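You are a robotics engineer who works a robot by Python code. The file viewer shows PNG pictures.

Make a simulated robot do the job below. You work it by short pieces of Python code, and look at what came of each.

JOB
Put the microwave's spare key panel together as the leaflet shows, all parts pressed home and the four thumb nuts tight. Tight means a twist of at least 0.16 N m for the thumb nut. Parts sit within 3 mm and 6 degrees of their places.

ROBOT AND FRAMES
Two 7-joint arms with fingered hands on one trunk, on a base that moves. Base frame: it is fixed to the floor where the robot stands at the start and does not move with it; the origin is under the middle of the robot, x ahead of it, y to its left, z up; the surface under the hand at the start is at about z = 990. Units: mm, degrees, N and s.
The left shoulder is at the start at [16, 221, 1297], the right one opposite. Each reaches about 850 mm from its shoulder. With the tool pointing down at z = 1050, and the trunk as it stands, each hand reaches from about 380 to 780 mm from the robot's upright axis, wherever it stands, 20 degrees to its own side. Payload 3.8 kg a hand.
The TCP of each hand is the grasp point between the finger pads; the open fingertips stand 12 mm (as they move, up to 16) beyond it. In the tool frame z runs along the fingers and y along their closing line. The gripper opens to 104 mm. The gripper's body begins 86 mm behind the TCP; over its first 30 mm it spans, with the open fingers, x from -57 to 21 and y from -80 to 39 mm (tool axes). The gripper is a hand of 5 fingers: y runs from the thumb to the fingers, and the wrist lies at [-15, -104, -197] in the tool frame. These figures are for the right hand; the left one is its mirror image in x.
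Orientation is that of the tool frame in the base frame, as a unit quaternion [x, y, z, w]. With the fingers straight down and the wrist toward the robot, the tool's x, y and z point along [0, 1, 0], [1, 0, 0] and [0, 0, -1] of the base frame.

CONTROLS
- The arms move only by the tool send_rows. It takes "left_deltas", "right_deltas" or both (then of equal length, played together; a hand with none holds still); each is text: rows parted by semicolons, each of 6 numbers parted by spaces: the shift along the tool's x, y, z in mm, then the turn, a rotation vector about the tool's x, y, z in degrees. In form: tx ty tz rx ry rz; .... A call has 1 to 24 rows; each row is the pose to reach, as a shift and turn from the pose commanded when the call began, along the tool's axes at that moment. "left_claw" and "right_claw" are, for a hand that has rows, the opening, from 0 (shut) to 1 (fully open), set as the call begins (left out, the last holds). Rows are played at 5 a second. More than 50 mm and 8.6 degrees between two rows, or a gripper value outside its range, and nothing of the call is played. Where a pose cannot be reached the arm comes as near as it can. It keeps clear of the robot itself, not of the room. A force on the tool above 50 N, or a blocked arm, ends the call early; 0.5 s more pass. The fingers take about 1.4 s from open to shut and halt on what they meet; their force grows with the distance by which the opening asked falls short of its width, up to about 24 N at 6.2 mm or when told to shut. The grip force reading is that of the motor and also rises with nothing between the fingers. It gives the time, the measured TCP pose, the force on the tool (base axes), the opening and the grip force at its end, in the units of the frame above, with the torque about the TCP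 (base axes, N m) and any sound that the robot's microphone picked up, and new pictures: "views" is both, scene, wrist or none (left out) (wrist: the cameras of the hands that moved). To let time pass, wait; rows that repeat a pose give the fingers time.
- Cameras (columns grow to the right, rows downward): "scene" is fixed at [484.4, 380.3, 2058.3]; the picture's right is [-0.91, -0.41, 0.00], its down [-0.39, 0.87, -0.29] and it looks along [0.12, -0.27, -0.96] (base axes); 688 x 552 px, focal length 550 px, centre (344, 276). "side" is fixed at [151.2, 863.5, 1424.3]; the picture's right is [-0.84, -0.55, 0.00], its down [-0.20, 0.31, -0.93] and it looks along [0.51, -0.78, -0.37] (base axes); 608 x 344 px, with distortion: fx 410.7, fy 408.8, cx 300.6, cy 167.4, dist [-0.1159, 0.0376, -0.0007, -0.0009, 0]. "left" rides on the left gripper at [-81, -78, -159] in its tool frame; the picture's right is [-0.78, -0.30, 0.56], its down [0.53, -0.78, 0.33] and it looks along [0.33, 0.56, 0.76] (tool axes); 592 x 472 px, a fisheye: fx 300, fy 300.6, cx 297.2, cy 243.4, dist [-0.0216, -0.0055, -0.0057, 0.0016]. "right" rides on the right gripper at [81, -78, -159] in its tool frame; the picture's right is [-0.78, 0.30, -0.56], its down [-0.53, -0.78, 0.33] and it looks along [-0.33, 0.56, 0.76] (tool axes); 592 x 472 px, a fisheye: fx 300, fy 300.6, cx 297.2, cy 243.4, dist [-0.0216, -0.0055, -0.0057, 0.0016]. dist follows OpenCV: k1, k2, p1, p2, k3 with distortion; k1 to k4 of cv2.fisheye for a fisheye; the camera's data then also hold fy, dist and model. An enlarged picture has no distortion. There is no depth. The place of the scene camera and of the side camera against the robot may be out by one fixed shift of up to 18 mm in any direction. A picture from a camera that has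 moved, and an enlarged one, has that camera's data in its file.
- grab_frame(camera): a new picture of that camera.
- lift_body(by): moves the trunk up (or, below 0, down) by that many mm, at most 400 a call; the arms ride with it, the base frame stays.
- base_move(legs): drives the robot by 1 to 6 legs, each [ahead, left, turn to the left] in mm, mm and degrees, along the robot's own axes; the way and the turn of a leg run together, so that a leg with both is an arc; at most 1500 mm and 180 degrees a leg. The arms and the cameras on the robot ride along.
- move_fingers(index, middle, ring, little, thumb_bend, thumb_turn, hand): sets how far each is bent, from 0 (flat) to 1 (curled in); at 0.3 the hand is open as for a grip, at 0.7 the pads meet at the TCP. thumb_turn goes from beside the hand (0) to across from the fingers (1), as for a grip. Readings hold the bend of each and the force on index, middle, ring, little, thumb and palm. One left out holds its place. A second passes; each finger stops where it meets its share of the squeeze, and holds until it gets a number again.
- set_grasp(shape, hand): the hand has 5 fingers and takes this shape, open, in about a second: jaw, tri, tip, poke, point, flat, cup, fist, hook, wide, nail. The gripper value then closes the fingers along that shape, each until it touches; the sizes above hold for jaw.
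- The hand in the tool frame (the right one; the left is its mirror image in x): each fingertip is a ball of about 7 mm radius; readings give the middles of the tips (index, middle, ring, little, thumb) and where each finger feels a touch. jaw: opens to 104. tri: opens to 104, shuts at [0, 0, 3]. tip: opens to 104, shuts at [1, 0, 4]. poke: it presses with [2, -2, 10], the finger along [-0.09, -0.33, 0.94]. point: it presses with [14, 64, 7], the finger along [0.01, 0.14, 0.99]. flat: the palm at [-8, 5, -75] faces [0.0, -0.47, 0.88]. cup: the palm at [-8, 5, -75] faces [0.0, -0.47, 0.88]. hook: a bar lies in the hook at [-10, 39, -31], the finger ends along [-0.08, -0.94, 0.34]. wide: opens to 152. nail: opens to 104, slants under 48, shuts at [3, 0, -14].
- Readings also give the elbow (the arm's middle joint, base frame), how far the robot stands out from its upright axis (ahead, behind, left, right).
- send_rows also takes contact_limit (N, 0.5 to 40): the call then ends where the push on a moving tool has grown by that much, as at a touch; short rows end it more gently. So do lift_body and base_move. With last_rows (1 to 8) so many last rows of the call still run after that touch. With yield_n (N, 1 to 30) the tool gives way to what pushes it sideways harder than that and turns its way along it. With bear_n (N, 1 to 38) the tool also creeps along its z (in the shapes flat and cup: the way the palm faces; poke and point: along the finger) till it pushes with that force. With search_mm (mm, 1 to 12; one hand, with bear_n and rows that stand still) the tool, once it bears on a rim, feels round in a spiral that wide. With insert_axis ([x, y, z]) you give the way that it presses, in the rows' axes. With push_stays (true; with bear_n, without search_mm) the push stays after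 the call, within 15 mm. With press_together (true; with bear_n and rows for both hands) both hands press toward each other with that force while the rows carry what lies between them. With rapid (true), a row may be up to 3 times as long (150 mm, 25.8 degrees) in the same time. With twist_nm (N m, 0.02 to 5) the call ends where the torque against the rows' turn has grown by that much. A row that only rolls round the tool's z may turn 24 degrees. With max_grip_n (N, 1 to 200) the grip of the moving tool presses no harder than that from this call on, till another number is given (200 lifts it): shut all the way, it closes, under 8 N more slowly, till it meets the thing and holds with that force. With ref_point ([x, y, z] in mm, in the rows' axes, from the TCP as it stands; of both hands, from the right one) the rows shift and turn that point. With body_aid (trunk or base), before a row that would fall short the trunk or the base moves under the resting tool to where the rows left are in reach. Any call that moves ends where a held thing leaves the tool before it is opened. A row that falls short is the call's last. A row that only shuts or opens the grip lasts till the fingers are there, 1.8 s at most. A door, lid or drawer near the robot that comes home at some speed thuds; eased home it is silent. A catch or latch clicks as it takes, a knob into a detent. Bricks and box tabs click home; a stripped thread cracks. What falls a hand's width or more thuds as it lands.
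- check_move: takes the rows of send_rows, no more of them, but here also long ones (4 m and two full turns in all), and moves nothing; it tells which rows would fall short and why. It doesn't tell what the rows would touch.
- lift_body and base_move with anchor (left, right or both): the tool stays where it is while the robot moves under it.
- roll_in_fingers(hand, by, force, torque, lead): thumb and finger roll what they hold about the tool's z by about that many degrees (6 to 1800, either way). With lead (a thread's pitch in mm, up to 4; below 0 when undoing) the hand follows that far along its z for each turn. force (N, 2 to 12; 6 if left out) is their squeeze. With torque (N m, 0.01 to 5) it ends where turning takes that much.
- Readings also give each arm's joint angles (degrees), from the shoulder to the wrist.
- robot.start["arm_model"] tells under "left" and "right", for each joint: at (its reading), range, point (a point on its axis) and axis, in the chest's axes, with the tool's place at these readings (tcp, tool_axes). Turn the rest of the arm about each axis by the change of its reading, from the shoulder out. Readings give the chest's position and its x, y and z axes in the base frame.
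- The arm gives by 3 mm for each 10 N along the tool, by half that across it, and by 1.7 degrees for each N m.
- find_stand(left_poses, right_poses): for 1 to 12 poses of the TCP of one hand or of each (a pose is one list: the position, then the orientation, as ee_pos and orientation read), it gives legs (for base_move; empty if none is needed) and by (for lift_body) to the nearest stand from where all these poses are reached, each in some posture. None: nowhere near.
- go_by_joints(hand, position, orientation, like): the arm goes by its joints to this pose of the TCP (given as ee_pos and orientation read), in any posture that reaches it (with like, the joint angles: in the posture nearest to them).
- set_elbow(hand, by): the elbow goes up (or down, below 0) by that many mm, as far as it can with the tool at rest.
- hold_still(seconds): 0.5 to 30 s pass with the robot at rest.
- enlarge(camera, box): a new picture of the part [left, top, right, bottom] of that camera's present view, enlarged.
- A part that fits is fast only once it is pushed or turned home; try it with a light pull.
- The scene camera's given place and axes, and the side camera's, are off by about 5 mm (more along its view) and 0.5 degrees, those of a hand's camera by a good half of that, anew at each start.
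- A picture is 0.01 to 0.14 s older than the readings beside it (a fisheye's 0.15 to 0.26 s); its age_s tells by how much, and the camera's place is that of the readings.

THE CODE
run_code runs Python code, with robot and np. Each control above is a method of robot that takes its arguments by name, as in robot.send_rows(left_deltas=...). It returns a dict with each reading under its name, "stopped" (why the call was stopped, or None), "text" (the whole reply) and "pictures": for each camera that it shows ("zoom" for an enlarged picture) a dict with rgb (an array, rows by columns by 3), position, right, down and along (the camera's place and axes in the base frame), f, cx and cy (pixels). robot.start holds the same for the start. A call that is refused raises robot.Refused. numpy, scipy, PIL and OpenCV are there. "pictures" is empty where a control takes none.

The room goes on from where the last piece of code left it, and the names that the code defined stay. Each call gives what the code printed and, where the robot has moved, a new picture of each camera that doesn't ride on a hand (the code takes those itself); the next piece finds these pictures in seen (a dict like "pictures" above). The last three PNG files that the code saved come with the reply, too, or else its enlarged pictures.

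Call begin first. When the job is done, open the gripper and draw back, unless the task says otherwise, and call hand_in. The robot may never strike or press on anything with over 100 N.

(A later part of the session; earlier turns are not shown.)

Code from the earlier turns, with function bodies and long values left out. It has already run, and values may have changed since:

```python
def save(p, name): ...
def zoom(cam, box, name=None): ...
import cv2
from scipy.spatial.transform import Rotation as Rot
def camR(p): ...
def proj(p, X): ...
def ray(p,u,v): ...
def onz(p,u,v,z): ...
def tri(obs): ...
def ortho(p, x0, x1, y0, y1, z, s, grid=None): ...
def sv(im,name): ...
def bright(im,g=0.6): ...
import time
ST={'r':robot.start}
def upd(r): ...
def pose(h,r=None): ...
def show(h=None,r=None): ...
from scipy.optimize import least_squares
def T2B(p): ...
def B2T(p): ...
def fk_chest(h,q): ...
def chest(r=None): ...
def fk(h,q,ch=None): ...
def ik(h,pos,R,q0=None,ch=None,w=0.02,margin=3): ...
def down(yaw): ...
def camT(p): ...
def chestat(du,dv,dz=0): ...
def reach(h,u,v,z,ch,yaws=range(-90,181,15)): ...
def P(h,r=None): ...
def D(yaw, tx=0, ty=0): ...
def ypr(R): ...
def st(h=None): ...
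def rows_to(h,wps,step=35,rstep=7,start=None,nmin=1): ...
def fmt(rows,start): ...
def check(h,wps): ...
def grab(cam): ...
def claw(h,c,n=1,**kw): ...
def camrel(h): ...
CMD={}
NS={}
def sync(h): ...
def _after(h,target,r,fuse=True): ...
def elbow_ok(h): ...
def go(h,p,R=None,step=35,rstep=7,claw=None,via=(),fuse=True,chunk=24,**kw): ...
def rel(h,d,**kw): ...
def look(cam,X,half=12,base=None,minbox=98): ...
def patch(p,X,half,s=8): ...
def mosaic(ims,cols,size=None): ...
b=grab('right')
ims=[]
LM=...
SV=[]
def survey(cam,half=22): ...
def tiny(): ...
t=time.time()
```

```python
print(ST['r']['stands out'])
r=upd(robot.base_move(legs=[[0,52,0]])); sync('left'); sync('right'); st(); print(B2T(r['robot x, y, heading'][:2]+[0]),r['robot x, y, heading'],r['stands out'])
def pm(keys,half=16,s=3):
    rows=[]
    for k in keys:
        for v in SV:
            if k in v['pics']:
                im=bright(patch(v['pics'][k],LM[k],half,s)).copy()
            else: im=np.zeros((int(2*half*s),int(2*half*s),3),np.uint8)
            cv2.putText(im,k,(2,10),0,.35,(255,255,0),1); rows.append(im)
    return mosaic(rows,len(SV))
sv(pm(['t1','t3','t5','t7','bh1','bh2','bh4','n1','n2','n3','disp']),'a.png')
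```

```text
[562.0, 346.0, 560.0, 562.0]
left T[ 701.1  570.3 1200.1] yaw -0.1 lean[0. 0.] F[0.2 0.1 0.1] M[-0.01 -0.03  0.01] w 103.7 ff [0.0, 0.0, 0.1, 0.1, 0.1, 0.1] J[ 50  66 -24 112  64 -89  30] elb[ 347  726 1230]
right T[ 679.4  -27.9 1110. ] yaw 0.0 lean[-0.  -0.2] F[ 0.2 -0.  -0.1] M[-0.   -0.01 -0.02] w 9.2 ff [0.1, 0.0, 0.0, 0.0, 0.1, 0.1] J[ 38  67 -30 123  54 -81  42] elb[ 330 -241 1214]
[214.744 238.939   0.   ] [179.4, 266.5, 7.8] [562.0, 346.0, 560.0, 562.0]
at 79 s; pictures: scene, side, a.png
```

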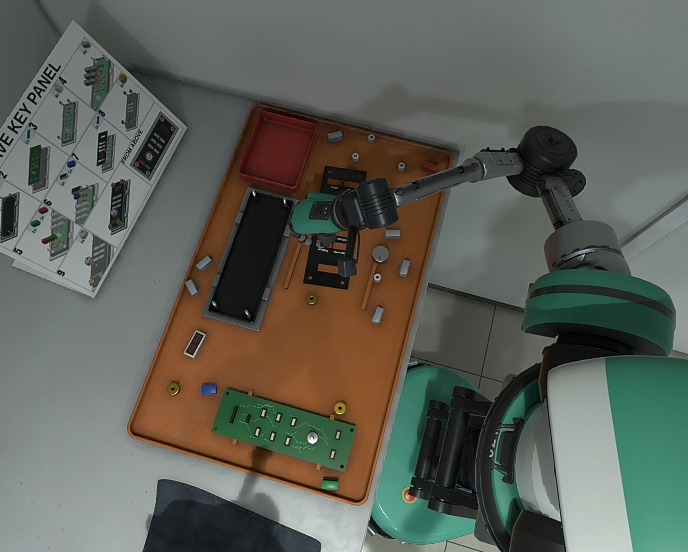

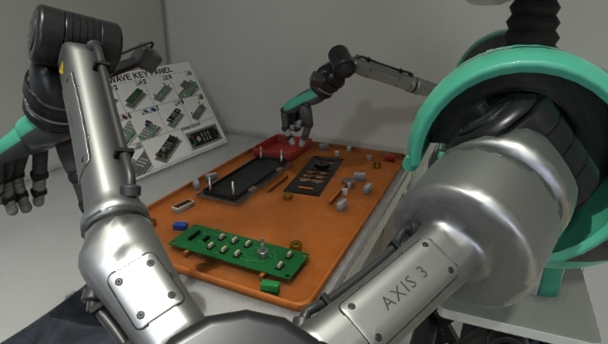

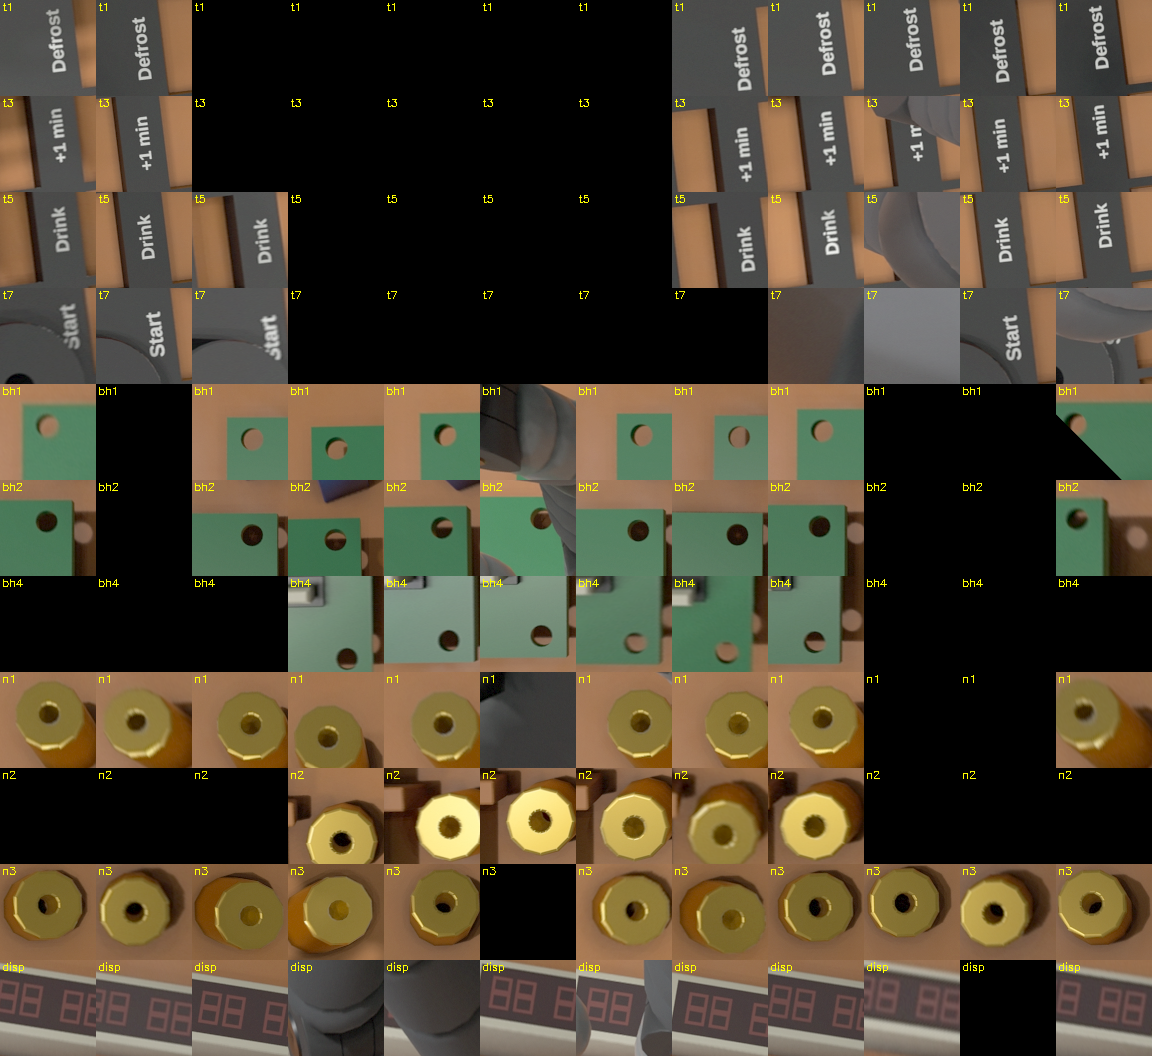

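```python
def rest(s=0.5): return upd(robot.hold_still(seconds=s))
def elbow_ok(h):
    e=B2T(ST['r'][h+'_elbow'])
    bad=(e[2]<1080 and e[0]>365) or e[1]<-268
    if bad: print('ELBOW',h,np.round(e))
    return not bad
SV=[]; t=time.time()
for u,v,z,y,tx,ty in [(690,-40,1110,0,0,0),(760,-90,1110,-20,0,0),(700,-20,1100,-35,0,0),(790,-20,1090,0,0,0),(720,60,1120,0,0,0),(740,100,1130,0,0,20),(780,130,1080,0,0,0)]:
    go('right',[u,v,z],D(y,tx,ty),chunk=6); rest(0.6); st('right'); survey('right')
print(time.time()-t); tiny()
```

```text
right T[ 689.8  -41.3 1110. ] yaw 0.0 lean[ 0.1 -0.1] F[-0.4  0.1  0.2] M[ 0.03 -0.02 -0.01] w 9.2 ff [0.0, 0.0, 0.0, 0.1, 0.1, 0.0] J[ 39  67 -29 120  55 -79  40] elb[ 331 -243 1212]
right T[ 759.7  -90.7 1110.4] yaw -20.2 lean[0.1 0.2] F[-0.   0.6  0.5] M[-0.02 -0.01 -0.03] w 9.2 ff [0.0, 0.1, 0.0, 0.1, 0.0, 0.0] J[ 49  55 -34 103  42 -87  47] elb[ 380 -210 1195]
right T[ 699.8  -19.6 1101. ] yaw -34.8 lean[-0.1 -0. ] F[0.4 0.2 0. ] M[ 0.01 -0.    0.04] w 9.2 ff [0.0, 0.0, 0.1, 0.0, 0.0, 0.0] J[  47   50  -38  117   32 -107   71] elb[ 394 -188 1174]
right T[ 789.8  -19.9 1089.8] yaw 0.1 lean[ 0.4 -0.3] F[-0.6 -0.9 -0.2] M[-0.01  0.02  0.01] w 9.2 ff [0.0, 0.0, 0.0, 0.0, 0.0, 0.1] J[ 52  48 -39  97  46 -79  31] elb[ 408 -183 1182]
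right T[ 720.8   60.3 1118.9] yaw 0.0 lean[-0.2  0.3] F[-0.2 -0.6 -1. ] M[-0.01 -0.04  0.01] w 9.2 ff [0.1, 0.0, 0.0, 0.0, 0.0, 0.0] J[ 52  46 -40 114  43 -92  45] elb[ 412 -175 1176]
right T[ 740.1   98.7 1130.2] yaw 0.2 lean[-0.1 19.8] F[-0.9  0.3 -0.3] M[-0.   -0.01  0.  ] w 9.2 ff [0.0, 0.1, 0.0, 0.0, 0.0, 0.0] J[ 47  43 -33 110  52 -80  48] elb[ 408 -165 1160]
right T[ 778.9  129.5 1078.9] yaw 0.0 lean[-0.1 -0.1] F[ 0.7  0.9 -0.5] M[-0.   -0.03  0.05] w 9.2 ff [0.0, 0.0, 0.0, 0.1, 0.1, 0.0] J[ 57  31 -50  98  34 -87  46] elb[ 457 -109 1170]
99.797776222229
at 91 s; pictures: scene, side, t.png
```

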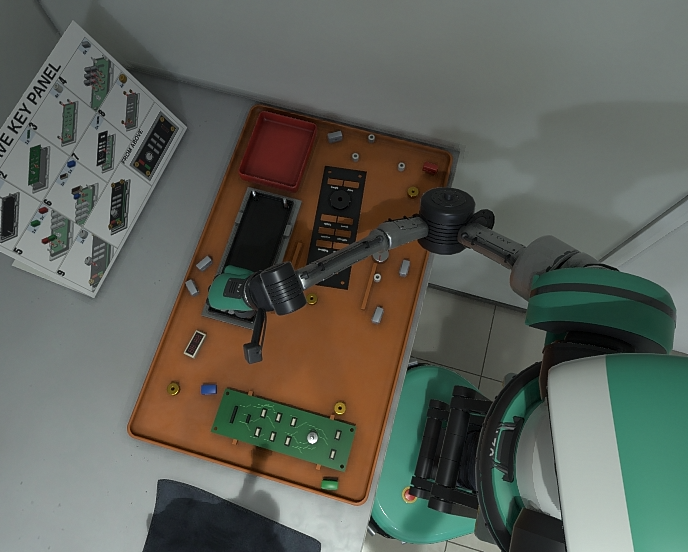

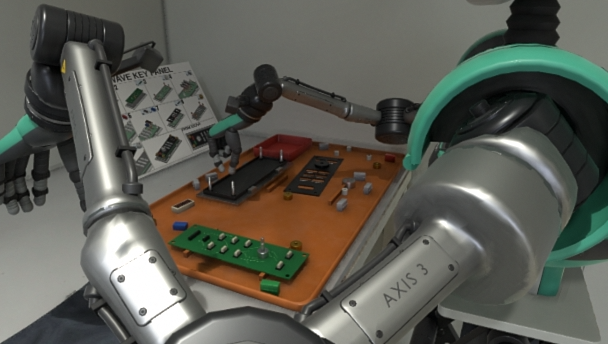

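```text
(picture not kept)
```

```python
t=time.time()
for u,v,z,y,tx,ty in [(760,150,1130,20,20,0),(700,200,1090,30,0,0),(700,260,1090,90,0,0),(780,180,1120,70,0,0),(740,60,1100,70,0,0),(780,-20,1100,50,0,0),(740,20,1110,20,-15,-10)]:
    go('right',[u,v,z],D(y,tx,ty),chunk=6); rest(0.6); st('right'); survey('right')
print(time.time()-t)
sv(pm(['t1','t3','t5','t7','bh1','bh2','bh3','bh4','n1','n2','n3','disp'],14,3),'a.png')
```

```text
right T[ 760.4  151.2 1131.9] yaw 19.9 lean[-18.5  -6.7] F[ 0.5  0.7 -1.4] M[ 0.    0.03 -0.01] w 9.2 ff [0.0, 0.0, 0.0, 0.0, 0.0, 0.0] J[  70   21  -48   78   54 -101   21] elb[ 503  -59 1218]
right T[ 699.3  202.3 1090.3] yaw 29.9 lean[-0.1  0.1] F[-0.3  0.3  0.2] M[ 0.01 -0.   -0.01] w 9.2 ff [0.0, 0.0, 0.0, 0.0, 0.0, 0.0] J[ 53  32 -49 111  46 -84  28] elb[ 451 -113 1154]
right T[ 699.9  260.3 1090.3] yaw 89.9 lean[0.  0.1] F[ 0.1 -0.6 -0.4] M[0.   0.01 0.  ] w 9.2 ff [0.0, 0.0, 0.0, 0.1, 0.0, 0.0] J[ 62  20 -49  84  80 -84 -39] elb[ 488  -54 1175]
right T[ 779.8  179.8 1121.5] yaw 69.9 lean[-0.3  0.1] F[-0.4  0.6  0.7] M[0.   0.02 0.03] w 9.2 ff [0.0, 0.0, 0.1, 0.0, 0.0, 0.0] J[ 66  24 -45  74  77 -83 -32] elb[ 490  -71 1202]
right T[ 740.    60.3 1099.4] yaw 69.8 lean[-0.2  0.1] F[ 0.   0.2 -0.4] M[ 0.04  0.01 -0.03] w 9.2 ff [0.1, 0.0, 0.0, 0.0, 0.0, 0.1] J[ 56  42 -38  87  86 -84 -39] elb[ 432 -161 1186]
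right T[ 781.4  -20.3 1100.3] yaw 50.1 lean[-0.1 -0.2] F[ 0.9 -0.4 -0.2] M[0.   0.03 0.05] w 9.2 ff [0.0, 0.1, 0.1, 0.1, 0.0, 0.0] J[ 56  46 -36  81  80 -79 -31] elb[ 423 -179 1196]
right T[ 740.5   20.  1108.9] yaw 21.2 lean[17.1 -4.3] F[0.3 0.1 0.1] M[ 0.01 -0.03  0.03] w 9.2 ff [0.0, 0.0, 0.0, 0.0, 0.0, 0.0] J[ 38  59 -34 120  42 -64  24] elb[ 352 -219 1179]
88.81158709526062
at 106 s; pictures: scene, side, a.png
```

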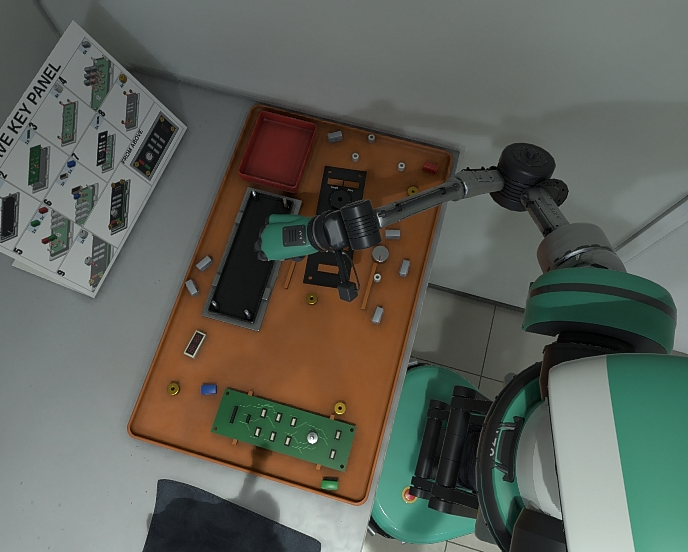

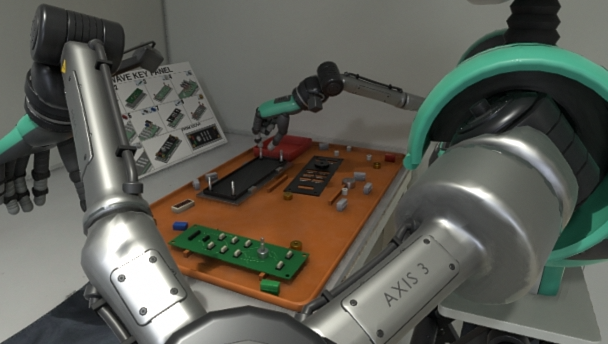

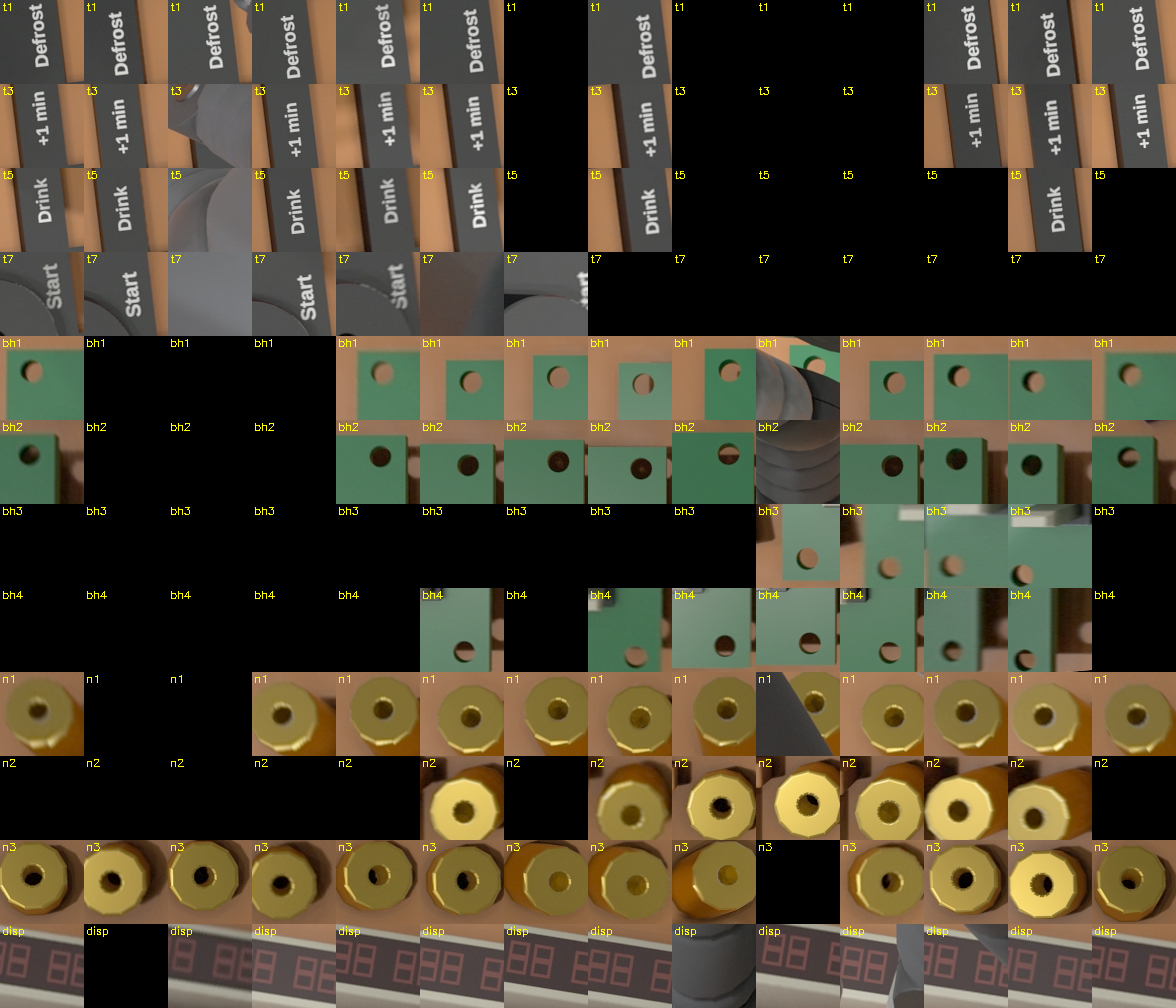

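```python
from scipy import ndimage as ndi
def px2w(X,half,s,c,r): return np.array([X[0]+half-(r+.5)/s, X[1]+half-(c+.5)/s, X[2]])
def det_text(p,X):
    half,s=16,8; im=patch(p,X,half,s).astype(float); b=im[...,2]
    rr,cc=np.mgrid[:b.shape[0],:b.shape[1]]
    win=(abs(cc-128)<9*s)
    hi=np.percentile(b[win],99.5); lo=np.median(b[win])
    if hi<2*lo: return None
    m=(b>(hi+lo)/2)&win&(im[...,0]<1.3*b)
    if m.sum()<300: return None
    return px2w(X,half,s,cc[m].mean(),rr[m].mean()), m.sum()/s/s
def det_hole(p,X,half=15,amin=28,amax=50):
    s=8; im=cv2.GaussianBlur(patch(p,X,half,s).astype(np.float32),(0,0),1)
    g=im[...,1]-im[...,0]; green=g>0.5*np.percentile(g,75)
    lab,n=ndi.label(~green); best=None
    for i in range(1,n+1):
        m=lab==i; a=m.sum()/s/s
        if m[0].any() or m[-1].any() or m[:,0].any() or m[:,-1].any() or not amin<a<amax: continue
        r,c=ndi.center_of_mass(m); best=(px2w(X,half,s,c,r),a)
    return best
def det_ring(p,X,rad,half=12,srch=8,dr=0.45):
    s=8; im=cv2.GaussianBlur(patch(p,X,half,s).astype(np.float32),(0,0),0.8)
    n=48; ang=np.arange(n)*2*np.pi/n; sc=0; acc=[]
    for a in ang:
        def sh(r): return cv2.warpAffine(im,np.float32([[1,0,-r*s*np.cos(a)],[0,1,-r*s*np.sin(a)]]),im.shape[1::-1],borderMode=cv2.BORDER_REPLICATE)
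        o=sh(rad+dr); acc.append(np.minimum(np.abs(o-sh(rad-dr)).sum(2),60)-np.minimum(np.abs(o-sh(rad+3*dr)).sum(2),60))
    sc=cv2.GaussianBlur(np.mean(acc,0),(0,0),1)
    k=int((half-srch)*s); sub=sc[k:-k,k:-k]; r,c=np.unravel_index(sub.argmax(),sub.shape)
    return px2w(X,half,s,c+k,r+k), float(sub.max())
def detect(k,p,X):
    if k[0]=='t': return det_text(p,X)
    if k[:2]=='bh': return det_hole(p,X)
    if k[0]=='n': return det_ring(p,X,3.2)
OBS=[]
for i,v in enumerate(SV):
    for k,p in v['pics'].items():
        d=detect(k,p,LM[k])
        if d is not None: OBS.append((i,k,p,proj(p,d[0])[0],d[1]))
for k in LM:
    o=[(i,round(a)) for i,kk,p,uv,a in OBS if kk==k]
    if o: print(k,o)
```

```text
t1 [(0, 46), (1, 48), (2, 46), (3, 46), (4, 43), (5, 47), (7, 49), (11, 48), (12, 48), (13, 46)]
t2 [(0, 54), (1, 55), (2, 55), (4, 55), (7, 56), (11, 74), (12, 65)]
t3 [(0, 29), (1, 30), (3, 29), (4, 30), (5, 32), (7, 32), (11, 30), (12, 33), (13, 29)]
t4 [(0, 36), (1, 36), (2, 37), (4, 37), (11, 39), (12, 55)]
t5 [(0, 27), (1, 32), (3, 31), (4, 33), (5, 32), (7, 32), (12, 33)]
t6 [(0, 28), (1, 28), (4, 29), (12, 31)]
t7 [(0, 34), (1, 36), (3, 37), (4, 32)]
t8 [(0, 26), (1, 27), (4, 23)]
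bh1 [(0, 46), (4, 49), (5, 44), (6, 45), (7, 44), (8, 43), (9, 29), (10, 44), (11, 45), (12, 45), (13, 48)]
bh2 [(0, 37), (4, 40), (5, 41), (6, 43), (7, 42), (8, 43), (10, 42), (11, 40), (12, 38), (13, 41)]
bh3 [(9, 44), (10, 49), (12, 47)]
bh4 [(5, 42), (7, 48), (8, 42), (9, 42), (10, 42), (11, 40), (12, 43)]
n1 [(0, 41), (3, 34), (4, 37), (5, 35), (6, 35), (7, 29), (8, 38), (9, 25), (10, 33), (11, 34), (12, 31), (13, 37)]
n2 [(5, 18), (7, 16), (8, 23), (9, 16), (10, 20), (11, 14), (12, 15)]
n3 [(0, 15), (1, 14), (2, 23), (3, 16), (4, 34), (5, 29), (6, 37), (7, 38), (8, 42), (10, 34), (11, 19), (12, 15), (13, 26)]
n4 [(2, 35)]
at 106 s; pictures: none, as the robot has not moved
```

```python
def raydir_cam(p,uv):
    o,w=ray(p,uv[0],uv[1]); return camR(p)@w
bad={(11,'t2'),(12,'t2'),(12,'t4'),(0,'t5'),(9,'bh1'),(9,'n1'),(4,'t7'),(4,'t8')}
O=[(i,k,raydir_cam(p,uv)) for i,k,p,uv,a in OBS if (i,k) not in bad and k!='n4']
keys=sorted({k for i,k,d in O}); nv=len(SV)
# mean camera offset in the tool frame as reported
offs=np.array([v['tcp'][1].inv().apply(v['base']['position']-v['tcp'][0]) for v in SV]); print(offs.mean(0),offs.std(0))
rots=Rot.concatenate([v['tcp'][1].inv()*Rot.from_matrix(camR(v['base']).T) for v in SV]); RC={'right':rots.mean()}; print(np.degrees((rots.mean().inv()*rots).as_rotvec()).std(0))
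TC={'right':offs.mean(0)}
def viewpose(v,h='right',mode='avg'):
    p,R=v['tcp']; Rc=Rot.from_matrix(camR(v['base']).T); R2=Rc*RC[h].inv(); Rm=Rot.concatenate([R,R2]).mean()
    p2=v['base']['position']-Rm.apply(TC[h])
    if mode=='cmd': return v['cmd']
    return (p+p2)/2,Rm
def ba(O,keys,VP,h,sp=0.4,sr=0.06,fixed=None):
    nv=len(VP); X0=np.array([LM[k] for k in keys],float)
    ii=np.array([o[0] for o in O]); kk=np.array([keys.index(o[1]) for o in O]); dd=np.array([o[2] for o in O])
    pv=np.array([v[0] for v in VP]); Rv=Rot.concatenate([v[1] for v in VP])
    def f(x,full=False):
        dm=x[:6]; dv=x[6:6+6*nv].reshape(nv,6); X=X0+x[6+6*nv:].reshape(-1,3)
        R=Rv*Rot.from_rotvec(np.radians(dv[:,3:])); pc=pv+dv[:,:3]+R.apply(TC[h]+dm[:3]); Rc=R*RC[h]*Rot.from_rotvec(np.radians(dm[3:]))
        c=Rc[ii].inv().apply(X[kk]-pc[ii]); n=np.linalg.norm(c,axis=1,keepdims=True); e=(c-dd*n)
        if full: return dm,dv,X,e
        return np.r_[(e/0.12).ravel(),(dv[:,:3]/sp).ravel(),(dv[:,3:]/sr).ravel(),dm[:3]/3,dm[3:]/0.4]
    s=least_squares(f,np.zeros(6+6*nv+3*len(keys)),loss='soft_l1')
    cov=np.linalg.pinv(s.jac.T@s.jac)
    return f(s.x,True)+(np.sqrt(np.diag(cov)),)
for mode in ['avg','cmd']:
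    dm,dv,X,e,sd=ba(O,keys,[viewpose(v,mode=mode) for v in SV],'right')
    print(mode,'mount',dm,'sd',sd[:6]); print('res',np.sqrt((e**2).sum(1).mean()),np.sort(np.linalg.norm(e,axis=1))[-5:]); print('dv rms',np.sqrt((dv**2).mean(0)))
    if mode=='avg': print(dv); print({k:np.round(x,1).tolist() for k,x in zip(keys,X)})
```

```text
[  80.471  -78.295 -159.801] [0.645 0.742 1.01 ]
[0.104 0.097 0.072]
avg mount [-2.158  2.245  3.59   0.019 -0.101  0.093] sd [0.356 0.443 0.86  0.076 0.066 0.078]
res 2.3363324711235895 [ 5.813  7.387  9.254 10.676 15.325]
dv rms [0.21  0.546 0.556 0.048 0.037 0.059]
[[-0.097  0.364  0.123  0.042 -0.034 -0.069]
 [ 0.227  0.28   0.981  0.024  0.051  0.019]
 [-0.322 -0.896 -1.223  0.004  0.004 -0.055]
 [-0.03  -0.652 -0.49  -0.023  0.003 -0.006]
 [-0.012 -0.028  0.758  0.02  -0.064 -0.077]
 [ 0.353  0.161  0.155 -0.038  0.052  0.033]
 [-0.403  1.022  0.304  0.021  0.014 -0.061]
 [ 0.055 -0.23  -0.448  0.032 -0.088 -0.053]
 [ 0.173 -0.661 -0.223 -0.145 -0.009  0.145]
 [ 0.135 -0.736 -0.048  0.032  0.004  0.033]
 [ 0.119  0.113 -0.019  0.001  0.004  0.044]
 [ 0.034  0.151  0.566 -0.001  0.012  0.036]
 [-0.313  0.771 -0.592 -0.004  0.01   0.04 ]
 [-0.034  0.001  0.027 -0.058  0.007 -0.009]]
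{'bh1': [763.9, 337.4, 1007.7], 'bh2': [763.9, 271.6, 1008.0], 'bh3': [523.4, 336.4, 1009.8], 'bh4': [522.6, 271.8, 1009.1], 'n1': [865.4, 291.3, 1005.7], 'n2': [556.1, 249.7, 989.0], 'n3': [665.4, 51.6, 1004.8], 't1': [673.7, -54.3, 998.5], 't2': [638.8, -58.1, 998.6], 't3': [678.2, -82.9, 998.4], 't4': [643.2, -86.9, 998.5], 't5': [680.7, -111.7, 998.2], 't6': [646.1, -115.7, 998.4], 't7': [690.9, -195.0, 998.9], 't8': [656.0, -199.4, 998.3]}
cmd mount [-2.267  2.832  2.585 -0.033 -0.202  0.132] sd [0.393 0.516 1.268 0.09  0.073 0.083]
res 2.3585845343942298 [ 5.782  7.592  9.425 10.77  15.442]
dv rms [0.57  0.44  0.505 0.058 0.064 0.098]
at 106 s; pictures: none, as the robot has not moved
```

```python
def recam(p,pc,Rc):
    q=dict(p); M=Rc.as_matrix(); q['position']=np.array(pc); q['right'],q['down'],q['along']=M[:,0],M[:,1],M[:,2]; return q
VP=[viewpose(v) for v in SV]
dm,dv,X,e,sd=ba(O,keys,VP,'right')
for k,x in zip(keys,X): LM[k]=x
LM['n2']=np.array([553,240.5,1005])
def vcam(i,dm,dv,h='right',VP_=None):
    V=(VP_ or VP)[i]; R=V[1]*Rot.from_rotvec(np.radians(dv[i,3:])); return V[0]+dv[i,:3]+R.apply(TC[h]+dm[:3]), R*RC[h]*Rot.from_rotvec(np.radians(dm[3:]))
O=[]
for i,v in enumerate(SV):
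    for k,p in v['pics'].items():
        if k not in keys or (i,k) in bad: continue
        q=recam(p,*vcam(i,dm,dv)); d=det_ring(q,LM[k],3.2,half=9,srch=3) if k[0]=='n' else detect(k,q,LM[k])
        if d is not None: O.append((i,k,raydir_cam(q,proj(q,d[0])[0])))
for it in range(3):
    dm,dv,X,e,sd=ba(O,keys,VP,'right'); en=np.linalg.norm(e,axis=1)
    print(len(O),'mount',dm,'sd',sd[:6],'rms',np.sqrt((en**2).mean()),[(o[0],o[1],round(x,1)) for o,x in zip(O,en) if x>.6])
    O=[o for o,x in zip(O,en) if x<max(.6,en.max()*.4)]
print('dv rms',np.sqrt((dv**2).mean(0)))
for k,x in zip(keys,X): LM[k]=x
print({k:np.round(x,1).tolist() for k,x in zip(keys,X)})
```

```text
107 mount [-1.865  1.756  4.067  0.104 -0.018  0.035] sd [0.334 0.406 0.941 0.07  0.063 0.074] rms 0.49154110228357567 [(5, 'n2', np.float64(1.3)), (8, 'n2', np.float64(1.5)), (9, 'n2', np.float64(1.9)), (10, 'n2', np.float64(1.7)), (11, 'n3', np.float64(1.6)), (12, 'n2', np.float64(0.6)), (12, 'n3', np.float64(3.3))]
101 mount [-1.478  1.345  4.221  0.16   0.056  0.018] sd [0.323 0.395 0.936 0.068 0.06  0.071] rms 0.11418039027559737 []
101 mount [-1.478  1.345  4.221  0.16   0.056  0.018] sd [0.323 0.395 0.936 0.068 0.06  0.071] rms 0.11418039027559737 []
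dv rms [0.272 0.451 0.402 0.02  0.021 0.034]
{'bh1': [763.6, 338.1, 1006.8], 'bh2': [763.7, 272.2, 1007.1], 'bh3': [521.9, 338.0, 1007.1], 'bh4': [521.7, 272.2, 1007.1], 'n1': [865.4, 292.2, 1005.1], 'n2': [553.0, 241.1, 1004.5], 'n3': [665.4, 52.6, 1006.1], 't1': [673.8, -54.8, 996.9], 't2': [638.9, -58.5, 997.1], 't3': [678.4, -83.5, 996.9], 't4': [643.3, -87.7, 996.9], 't5': [680.9, -112.4, 996.9], 't6': [646.2, -116.6, 996.7], 't7': [691.3, -196.2, 997.6], 't8': [656.2, -200.6, 996.9]}
at 106 s; pictures: none, as the robot has not moved
```

```python
DM={'right':dm.copy()}; DVR=dv.copy()
for i,v in enumerate(SV):
    pc,Rc=vcam(i,dm,dv); v['cpics']={k:recam(p,pc,Rc) for k,p in v['pics'].items()}; v['cbase']=recam(v['base'],pc,Rc)
def planeimg(p,O_,ex,ey,w,h,s):
    # picture right = ex, picture up = ey, centre O_
    a=(np.arange(int(w*s))+.5)/s-w/2; b=h/2-(np.arange(int(h*s))+.5)/s
    A,B=np.meshgrid(a,b); X=np.asarray(O_,float)+A[...,None]*np.asarray(ex)+B[...,None]*np.asarray(ey)
    uv=proj(p,X.reshape(-1,3)).astype(np.float32).reshape(A.shape+(2,))
    return cv2.remap(np.asarray(p['rgb']).astype(np.uint8),uv[...,0],uv[...,1],cv2.INTER_CUBIC)
def tang(p,X):
    d=np.array(X,float)-p['position']; t=np.array([d[1],-d[0],0]); return t/np.linalg.norm(t)
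def bill(p,X,w=24,h=50,s=5): return planeimg(p,X,tang(p,X),[0,0,1],w,h,s)
STUD={'s1':[845,119,1025],'s2':[779,119,1025],'s3':[845,-123,1025],'s4':[779,-123,1025]}
def studmosaic():
    ims=[]
    for k,X in STUD.items():
        for i,v in enumerate(SV):
            im=bright(bill(v['cpics'][k],X,20,56,4.4)).copy() if k in v['cpics'] else np.zeros((246,88,3),np.uint8)
            for x in(-3,3): im[::4,int((10+x)*4.4)]=(255,0,0)
            for z in range(-20,30,10): im[int((28-z)*4.4),:8]=(0,255,0)
            cv2.putText(im,str(i),(2,12),0,.4,(255,255,0),1); ims.append(im)
    return mosaic(ims,len(SV))
sv(studmosaic(),'a.png')
```

```text
at 106 s; pictures: a.png
```

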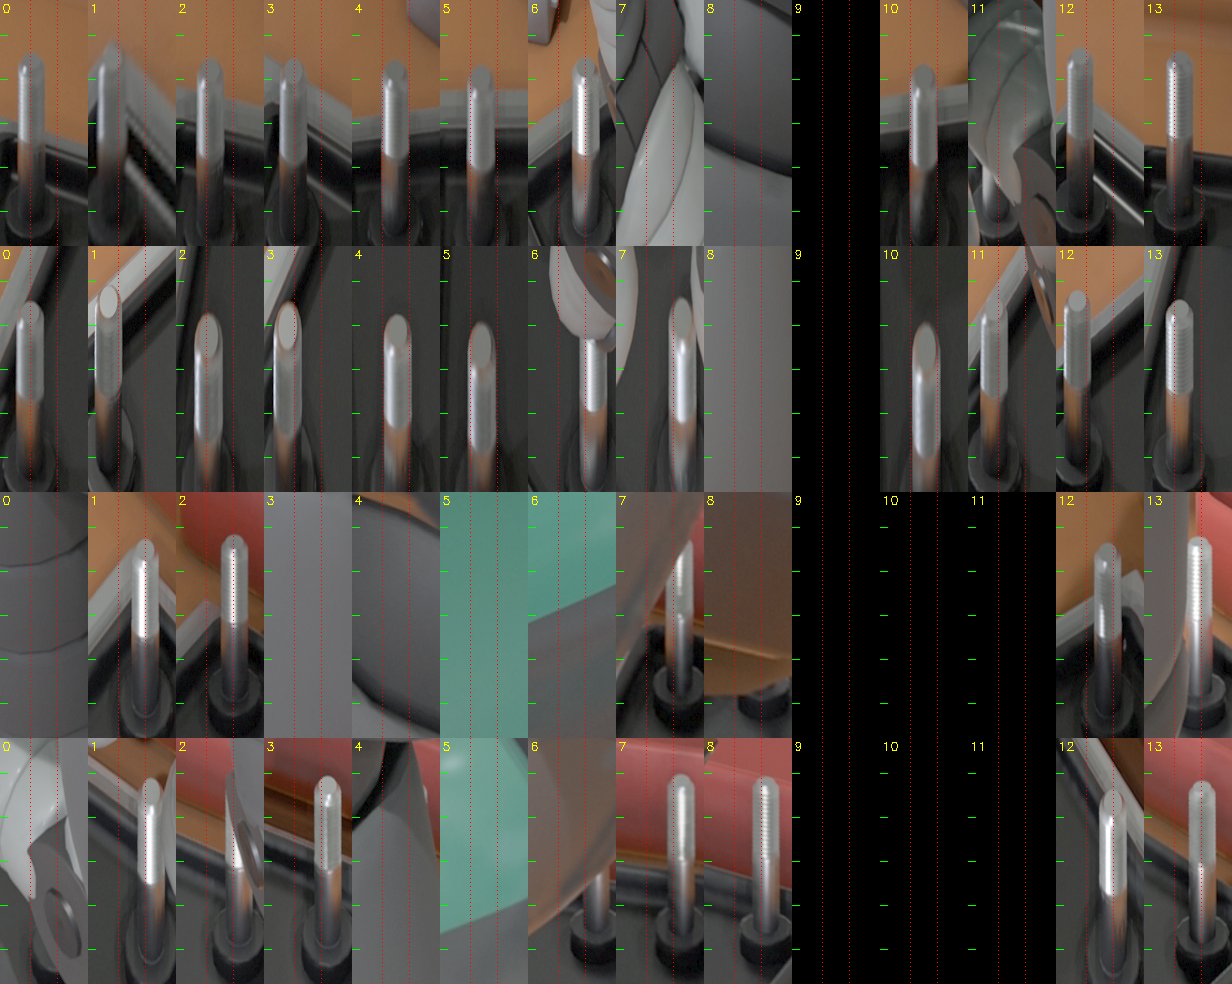

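```python
meas={'s1':{0:31,1:23,2:33,3:29,4:44,5:41,6:57,10:44,12:24,13:36},'s2':{0:30,1:20,2:32,3:24,4:45,5:41,6:65,7:66,10:45,11:25,12:21,13:35},'s3':{1:57,2:58,7:63,12:51,13:55},'s4':{1:63,2:62,3:64,7:65,8:61,12:57,13:58}}
for k,m in meas.items():
    A=np.array([tang(SV[i]['cpics'][k],STUD[k])[:2] for i in m]); b=np.array([(c+.5-44)/4.4 for c in m.values()])
    x=np.linalg.lstsq(A,b,rcond=None)[0]; STUD[k]=np.array(STUD[k],float)+np.r_[x,0]; print(k,STUD[k],np.round(A@x-b,2))
ims=[]
for k,i in [('s1',0),('s1',6),('s1',12),('s2',0),('s2',12),('s3',2),('s3',12),('s4',7),('s4',8),('s4',13)]:
    im=bright(bill(SV[i]['cpics'][k],STUD[k],14,56,8)).copy()
    for x in(-3,3): im[::4,int((7+x)*8)]=(255,0,0)
    for z in range(-25,30,5): im[int((28-z)*8),:8]=(0,255,0); cv2.putText(im,str(25+z),(8,int((28-z)*8)+4),0,.35,(255,255,0),1)
    ims.append(im)
sv(mosaic(ims,10),'a.png')
im=bright(ortho(SV[7]['cbase'],740,890,-160,160,1008,3.5)); sv(im,'b.png')
```

```text
s1 [ 838.446  119.638 1025.   ] [ 0.09 -0.06  0.57  0.03 -0.12 -0.08 -0.11 -0.13 -0.29  0.  ]
s2 [ 772.75   119.478 1025.   ] [-0.08 -0.3   0.31 -0.09  0.08  0.07 -0.44 -0.09  0.17  0.07 -0.21  0.08]
s3 [ 840.046 -122.246 1025.   ] [-0.06  0.17 -0.06  0.   -0.05]
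s4 [ 773.988 -122.484 1025.   ] [-0.14  0.14 -0.13 -0.05  0.22 -0.15  0.1 ]
at 106 s; pictures: a.png, b.png
```

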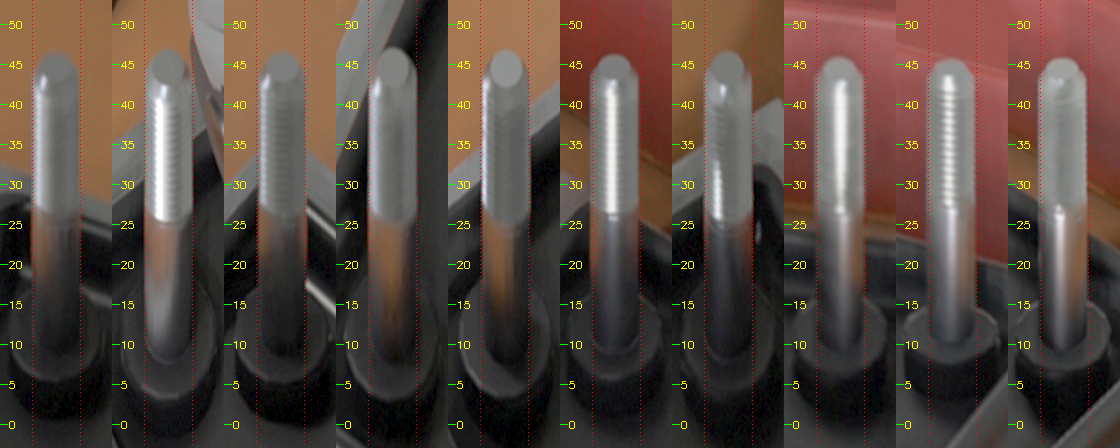

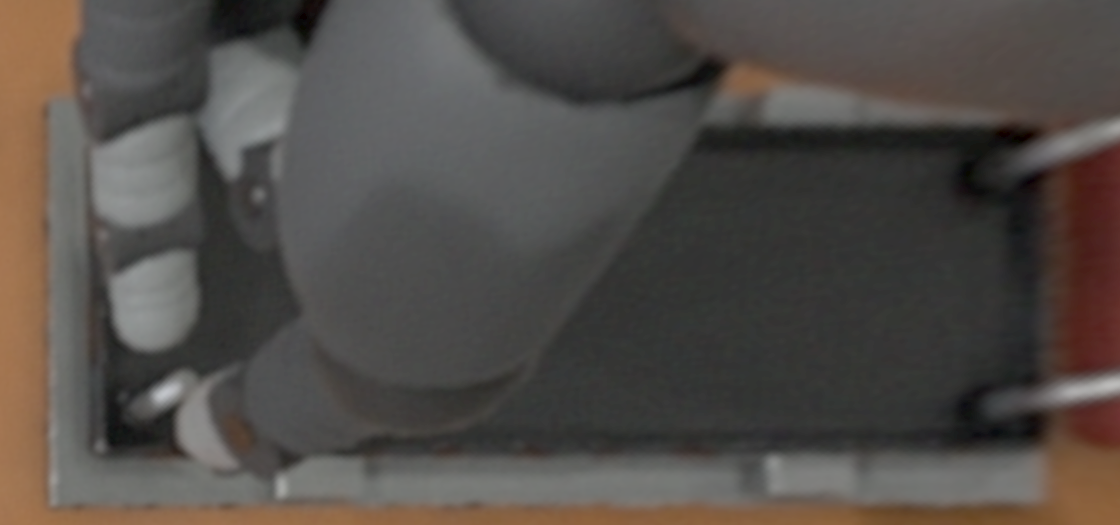

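```python
for k in STUD: STUD[k][2]=1044.3
HC=np.mean(list(STUD.values()),0); HYAW=np.degrees(np.arctan2((STUD['s3']+STUD['s4']-STUD['s1']-STUD['s2'])[0],-(STUD['s3']+STUD['s4']-STUD['s1']-STUD['s2'])[1])); print(HC,HYAW)
_grab=grab; _look=look
HP={}
def handpose(h,b):
    p,R=P(h); Rc=Rot.from_matrix(camR(b).T); R2=Rc*RC[h].inv()
    Rm=Rot.concatenate([R,R2,CMD[h][1]]).mean()
    p2=b['position']-Rm.apply(TC[h]); pm=(p+p2)/2
    if np.linalg.norm(CMD[h][0]-pm)<1.8 and NS[h]>2: pm=0.55*pm+0.45*CMD[h][0]
    return pm,Rm
def campose(h,hp): return hp[0]+hp[1].apply(TC[h]+DM[h][:3]), hp[1]*RC[h]*Rot.from_rotvec(np.radians(DM[h][3:]))
def G(cam):
    b=_grab(cam)
    if cam in DM:
        hp=handpose(cam,b); b=recam(b,*campose(cam,hp)); b['hp']=hp
    b['cam']=cam
    return b
def Z(b,X,half=12,minbox=98):
    p=_look(b['cam'],X,half,base=b,minbox=minbox)
    if p is None: return None
    p=recam(p,b['position'],Rot.from_matrix(camR(b).T)); p['hp']=b.get('hp'); return p
def draw(im,p,X,col=(255,0,0),closed=True,th=1):
    uv=proj(p,X); cv2.polylines(im,[np.round(uv*16).astype(np.int32)],closed,col,th,cv2.LINE_AA,4)
def circ(c,r,R=None,n=32):
    a=np.arange(n)*2*np.pi/n; X=np.stack([r*np.cos(a),r*np.sin(a),0*a],1)
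    return np.asarray(c,float)+(R.apply(X) if R is not None else X)
def ball(im,p,c,r,col=(255,0,0)):
    d=np.asarray(c)-p['position']; R=Rot.align_vectors([d/np.linalg.norm(d)],[[0,0,1]])[0]; draw(im,p,circ(c,r,R),col)
def tips(h,hp): return hp[0]+hp[1].apply(np.array(ST['r'][h+'_fingertips']))
go('right',[720,150,1100],D(50),chunk=6)
go('right',[643,305,1080],D(90),chunk=6)
upd(robot.set_grasp(shape='tri',hand='right')); claw('right',1.0); rest(); st('right')
b=G('right'); im=bright(b['rgb']).copy(); sv(im,'a.png')
ims=[]
for t_ in tips('right',b['hp'])[[0,4]]:
    p=Z(b,t_,14); im=bright(p['rgb']).copy()
    for t2 in tips('right',b['hp']): ball(im,p,t2,7)
    ims.append(im)
sv(mosaic(ims,2,450),'b.png')
```

```text
[ 806.307   -1.404 1044.3  ] 0.3360424510429514
right T[ 642.4  304.9 1079.1] yaw 89.9 lean[ 0.3 -0.1] F[ 0.2 -0.2  0.3] M[-0.   -0.01 -0.01] w 103.7 ff [0.0, 0.0, 0.0, 0.0, 0.0, 0.0] J[ 58  19 -53  96  76 -82 -28] elb[ 479  -51 1159]
at 111 s; pictures: scene, side, a.png, b.png
```

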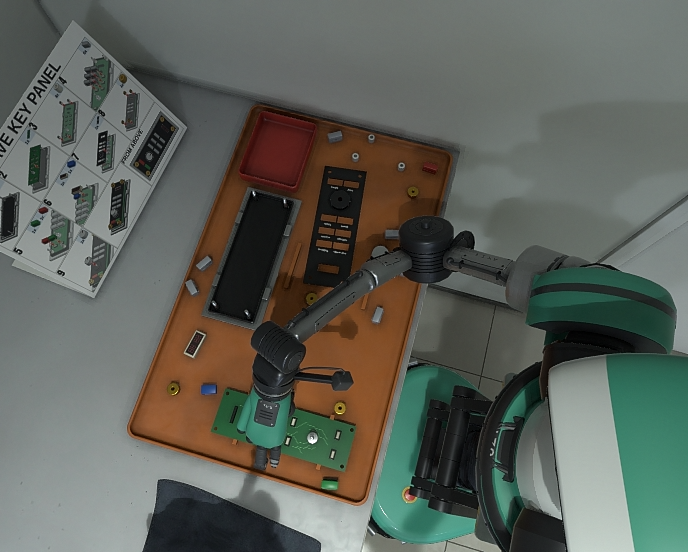

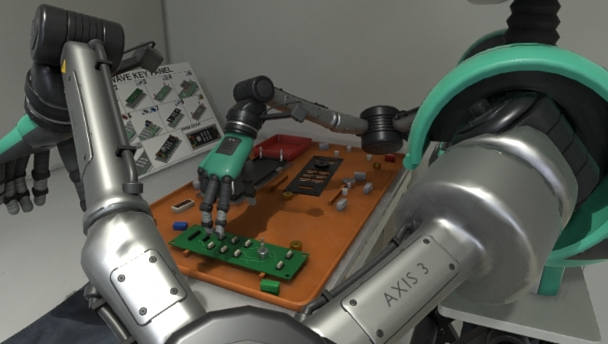

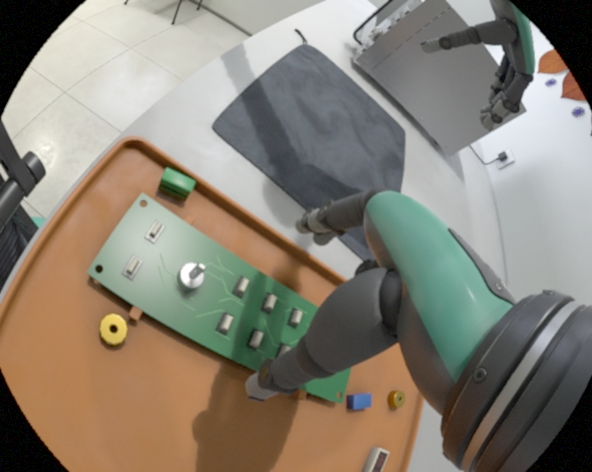

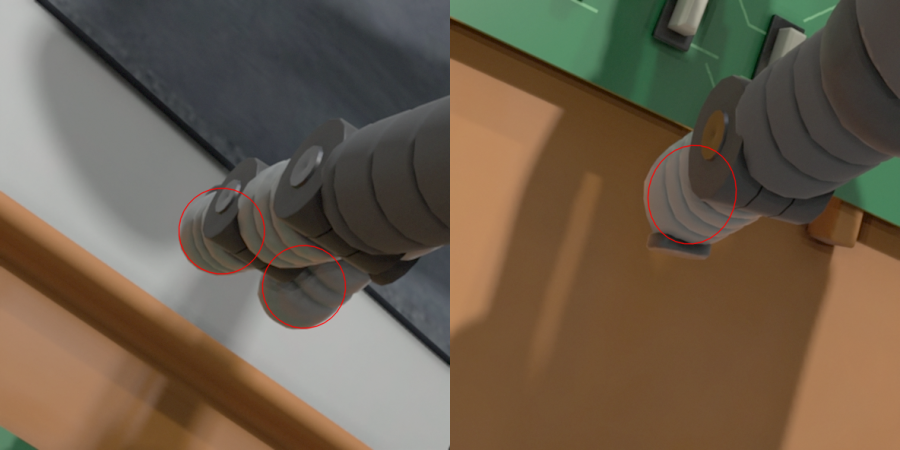

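```python
b=G('right')
for k in ['bh3','bh4','bh2']:
    p=Z(b,LM[k],12); d=det_hole(p,LM[k],10); print(k,None if d is None else d[0]-LM[k])
PCBV1=b
go('right',[638,305.1,1030],D(90))
r=go('right',[638,305.1,1008.7],D(90),step=6,contact_limit=4); st('right')
r=claw('right',0.0,3,max_grip_n=15); rest(); st('right'); print(r['right_fingertips'])
b=G('right'); p=Z(b,[610,305,1007],70); sv(bright(p['rgb']),'a.png')
for k in ['bh3','bh4','bh2']:
    p=Z(b,LM[k],12); d=det_hole(p,LM[k],10) if p else None; print(k,None if d is None else d[0]-LM[k])
```

```text
bh3 [0.489 0.569 0.   ]
bh4 [0.387 0.457 0.   ]
bh2 [0.593 0.191 0.   ]
right T[ 637.7  303.5 1008.2] yaw 90.1 lean[-0.1 -0.2] F[ 0.3 -0.6  0.5] M[0.03 0.02 0.02] w 103.7 ff [0.0, 0.0, 0.0, 0.1, 0.0, 0.0] J[ 51  20 -56  94  72 -75 -33] elb[ 459  -55 1130]
right T[ 637.7  303.6 1008.2] yaw 90.1 lean[-0.1 -0.2] F[ 0.3 -0.2  0.1] M[-0.    0.04  0.  ] w 67.7 ff [11.7, 2.7, 0.0, 0.1, 14.7, 0.0] J[ 51  20 -56  94  72 -75 -33] elb[ 459  -55 1130]
[[8.2, 44.1, 3.3], [-9.0, 38.1, 2.8], [-25.4, -6.7, -61.6], [-36.3, -8.7, -67.3], [-0.6, -43.1, 3.7]]
bh3 [-4.027  4.369  0.   ]
bh4 [ 0.788 -1.954  0.   ]
bh2 None
at 116 s; pictures: scene, side, a.png
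```

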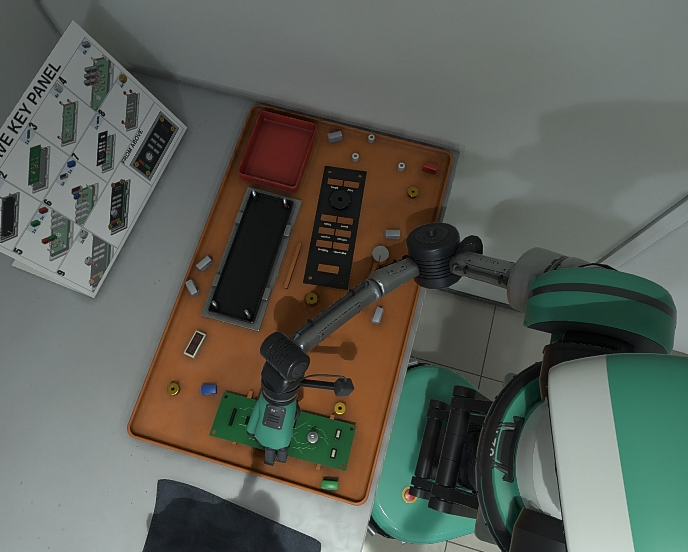

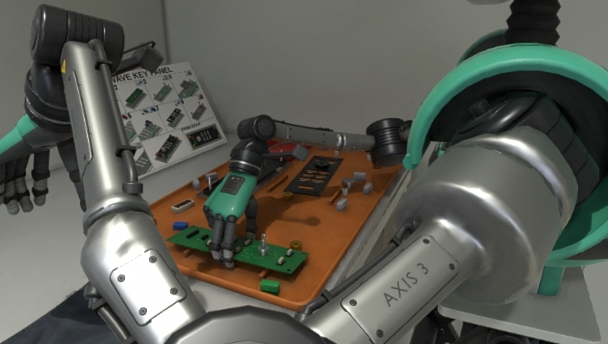

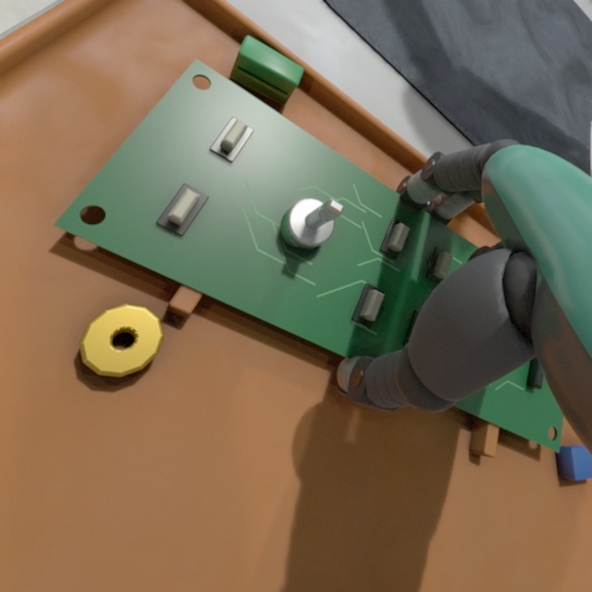

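```python
sd_=G('side'); p=Z(sd_,[640,305,1015],40); sv(bright(p['rgb']),'a.png')
ims=[]
for t_ in tips('right',b['hp'])[[0,4]]:
    p=Z(b,t_,14); im=bright(p['rgb']).copy()
    for t2 in tips('right',b['hp']): ball(im,p,t2,7)
    ims.append(im)
sv(mosaic(ims,2,500),'b.png')
print([k for k in ST['r'] if 'right' in k]); print(ST['r']['text'][-900:])
```

```text
['right_ee_pos', 'right_orientation', 'right_contact_force', 'right_mean force', 'right_moment', 'right_gripper_width', 'right_gripper_force', 'right_shape', 'right_bend', 'right_finger forces', 'right_fingertips', 'right_touch', 'right_joint angles', 'right_elbow']
389.4, 1008.2]
right_orientation: [-0.071, 0.997, -0.002, -0.001]
right_contact_force: [0.3, -0.2, 0.1]
right_mean force: [0.02, -0.26, 0.29]
right_moment: [-0.01, 0.04, 0.0]
right_gripper_width: 67.7
right_gripper_force: 15.1
right_shape: tri
right_bend: [0.42, 0.46, 1.0, 1.0, 0.44, 0.99]
right_finger forces: [11.7, 2.7, 0.0, 0.1, 14.7, 0.0]
right_fingertips: [[8.2, 44.1, 3.3], [-9.0, 37.5, 3.9], [-25.0, -6.6, -64.5], [-36.8, -6.7, -68.7], [0.0, -42.7, 2.5]]
right_touch: [[9.9, 43.2, -10.3], [-9.2, 43.8, -9.1], -, -, [0.1, -37.3, 0.6]]
right_joint angles: [51.4, 19.9, -56.4, 93.9, 72.3, -75.4, -32.6]
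right_elbow: [462.1, 9.1, 1129.9]
trunk travel left (down, up): [-369.0, 88.0]
robot x, y, heading: [179.4, 266.1, 7.8]
stands out: [562.0, 346.0, 560.0, 372.0]
chest position: [156.0, 267.1, 1298.6]
chest axes: [[0.99, 0.1393, -0.0216], [-0.1393, 0.9902, -0.0001], [0.0213, 0.0031, 0.9998]]
at 116 s; pictures: a.png, b.png
```

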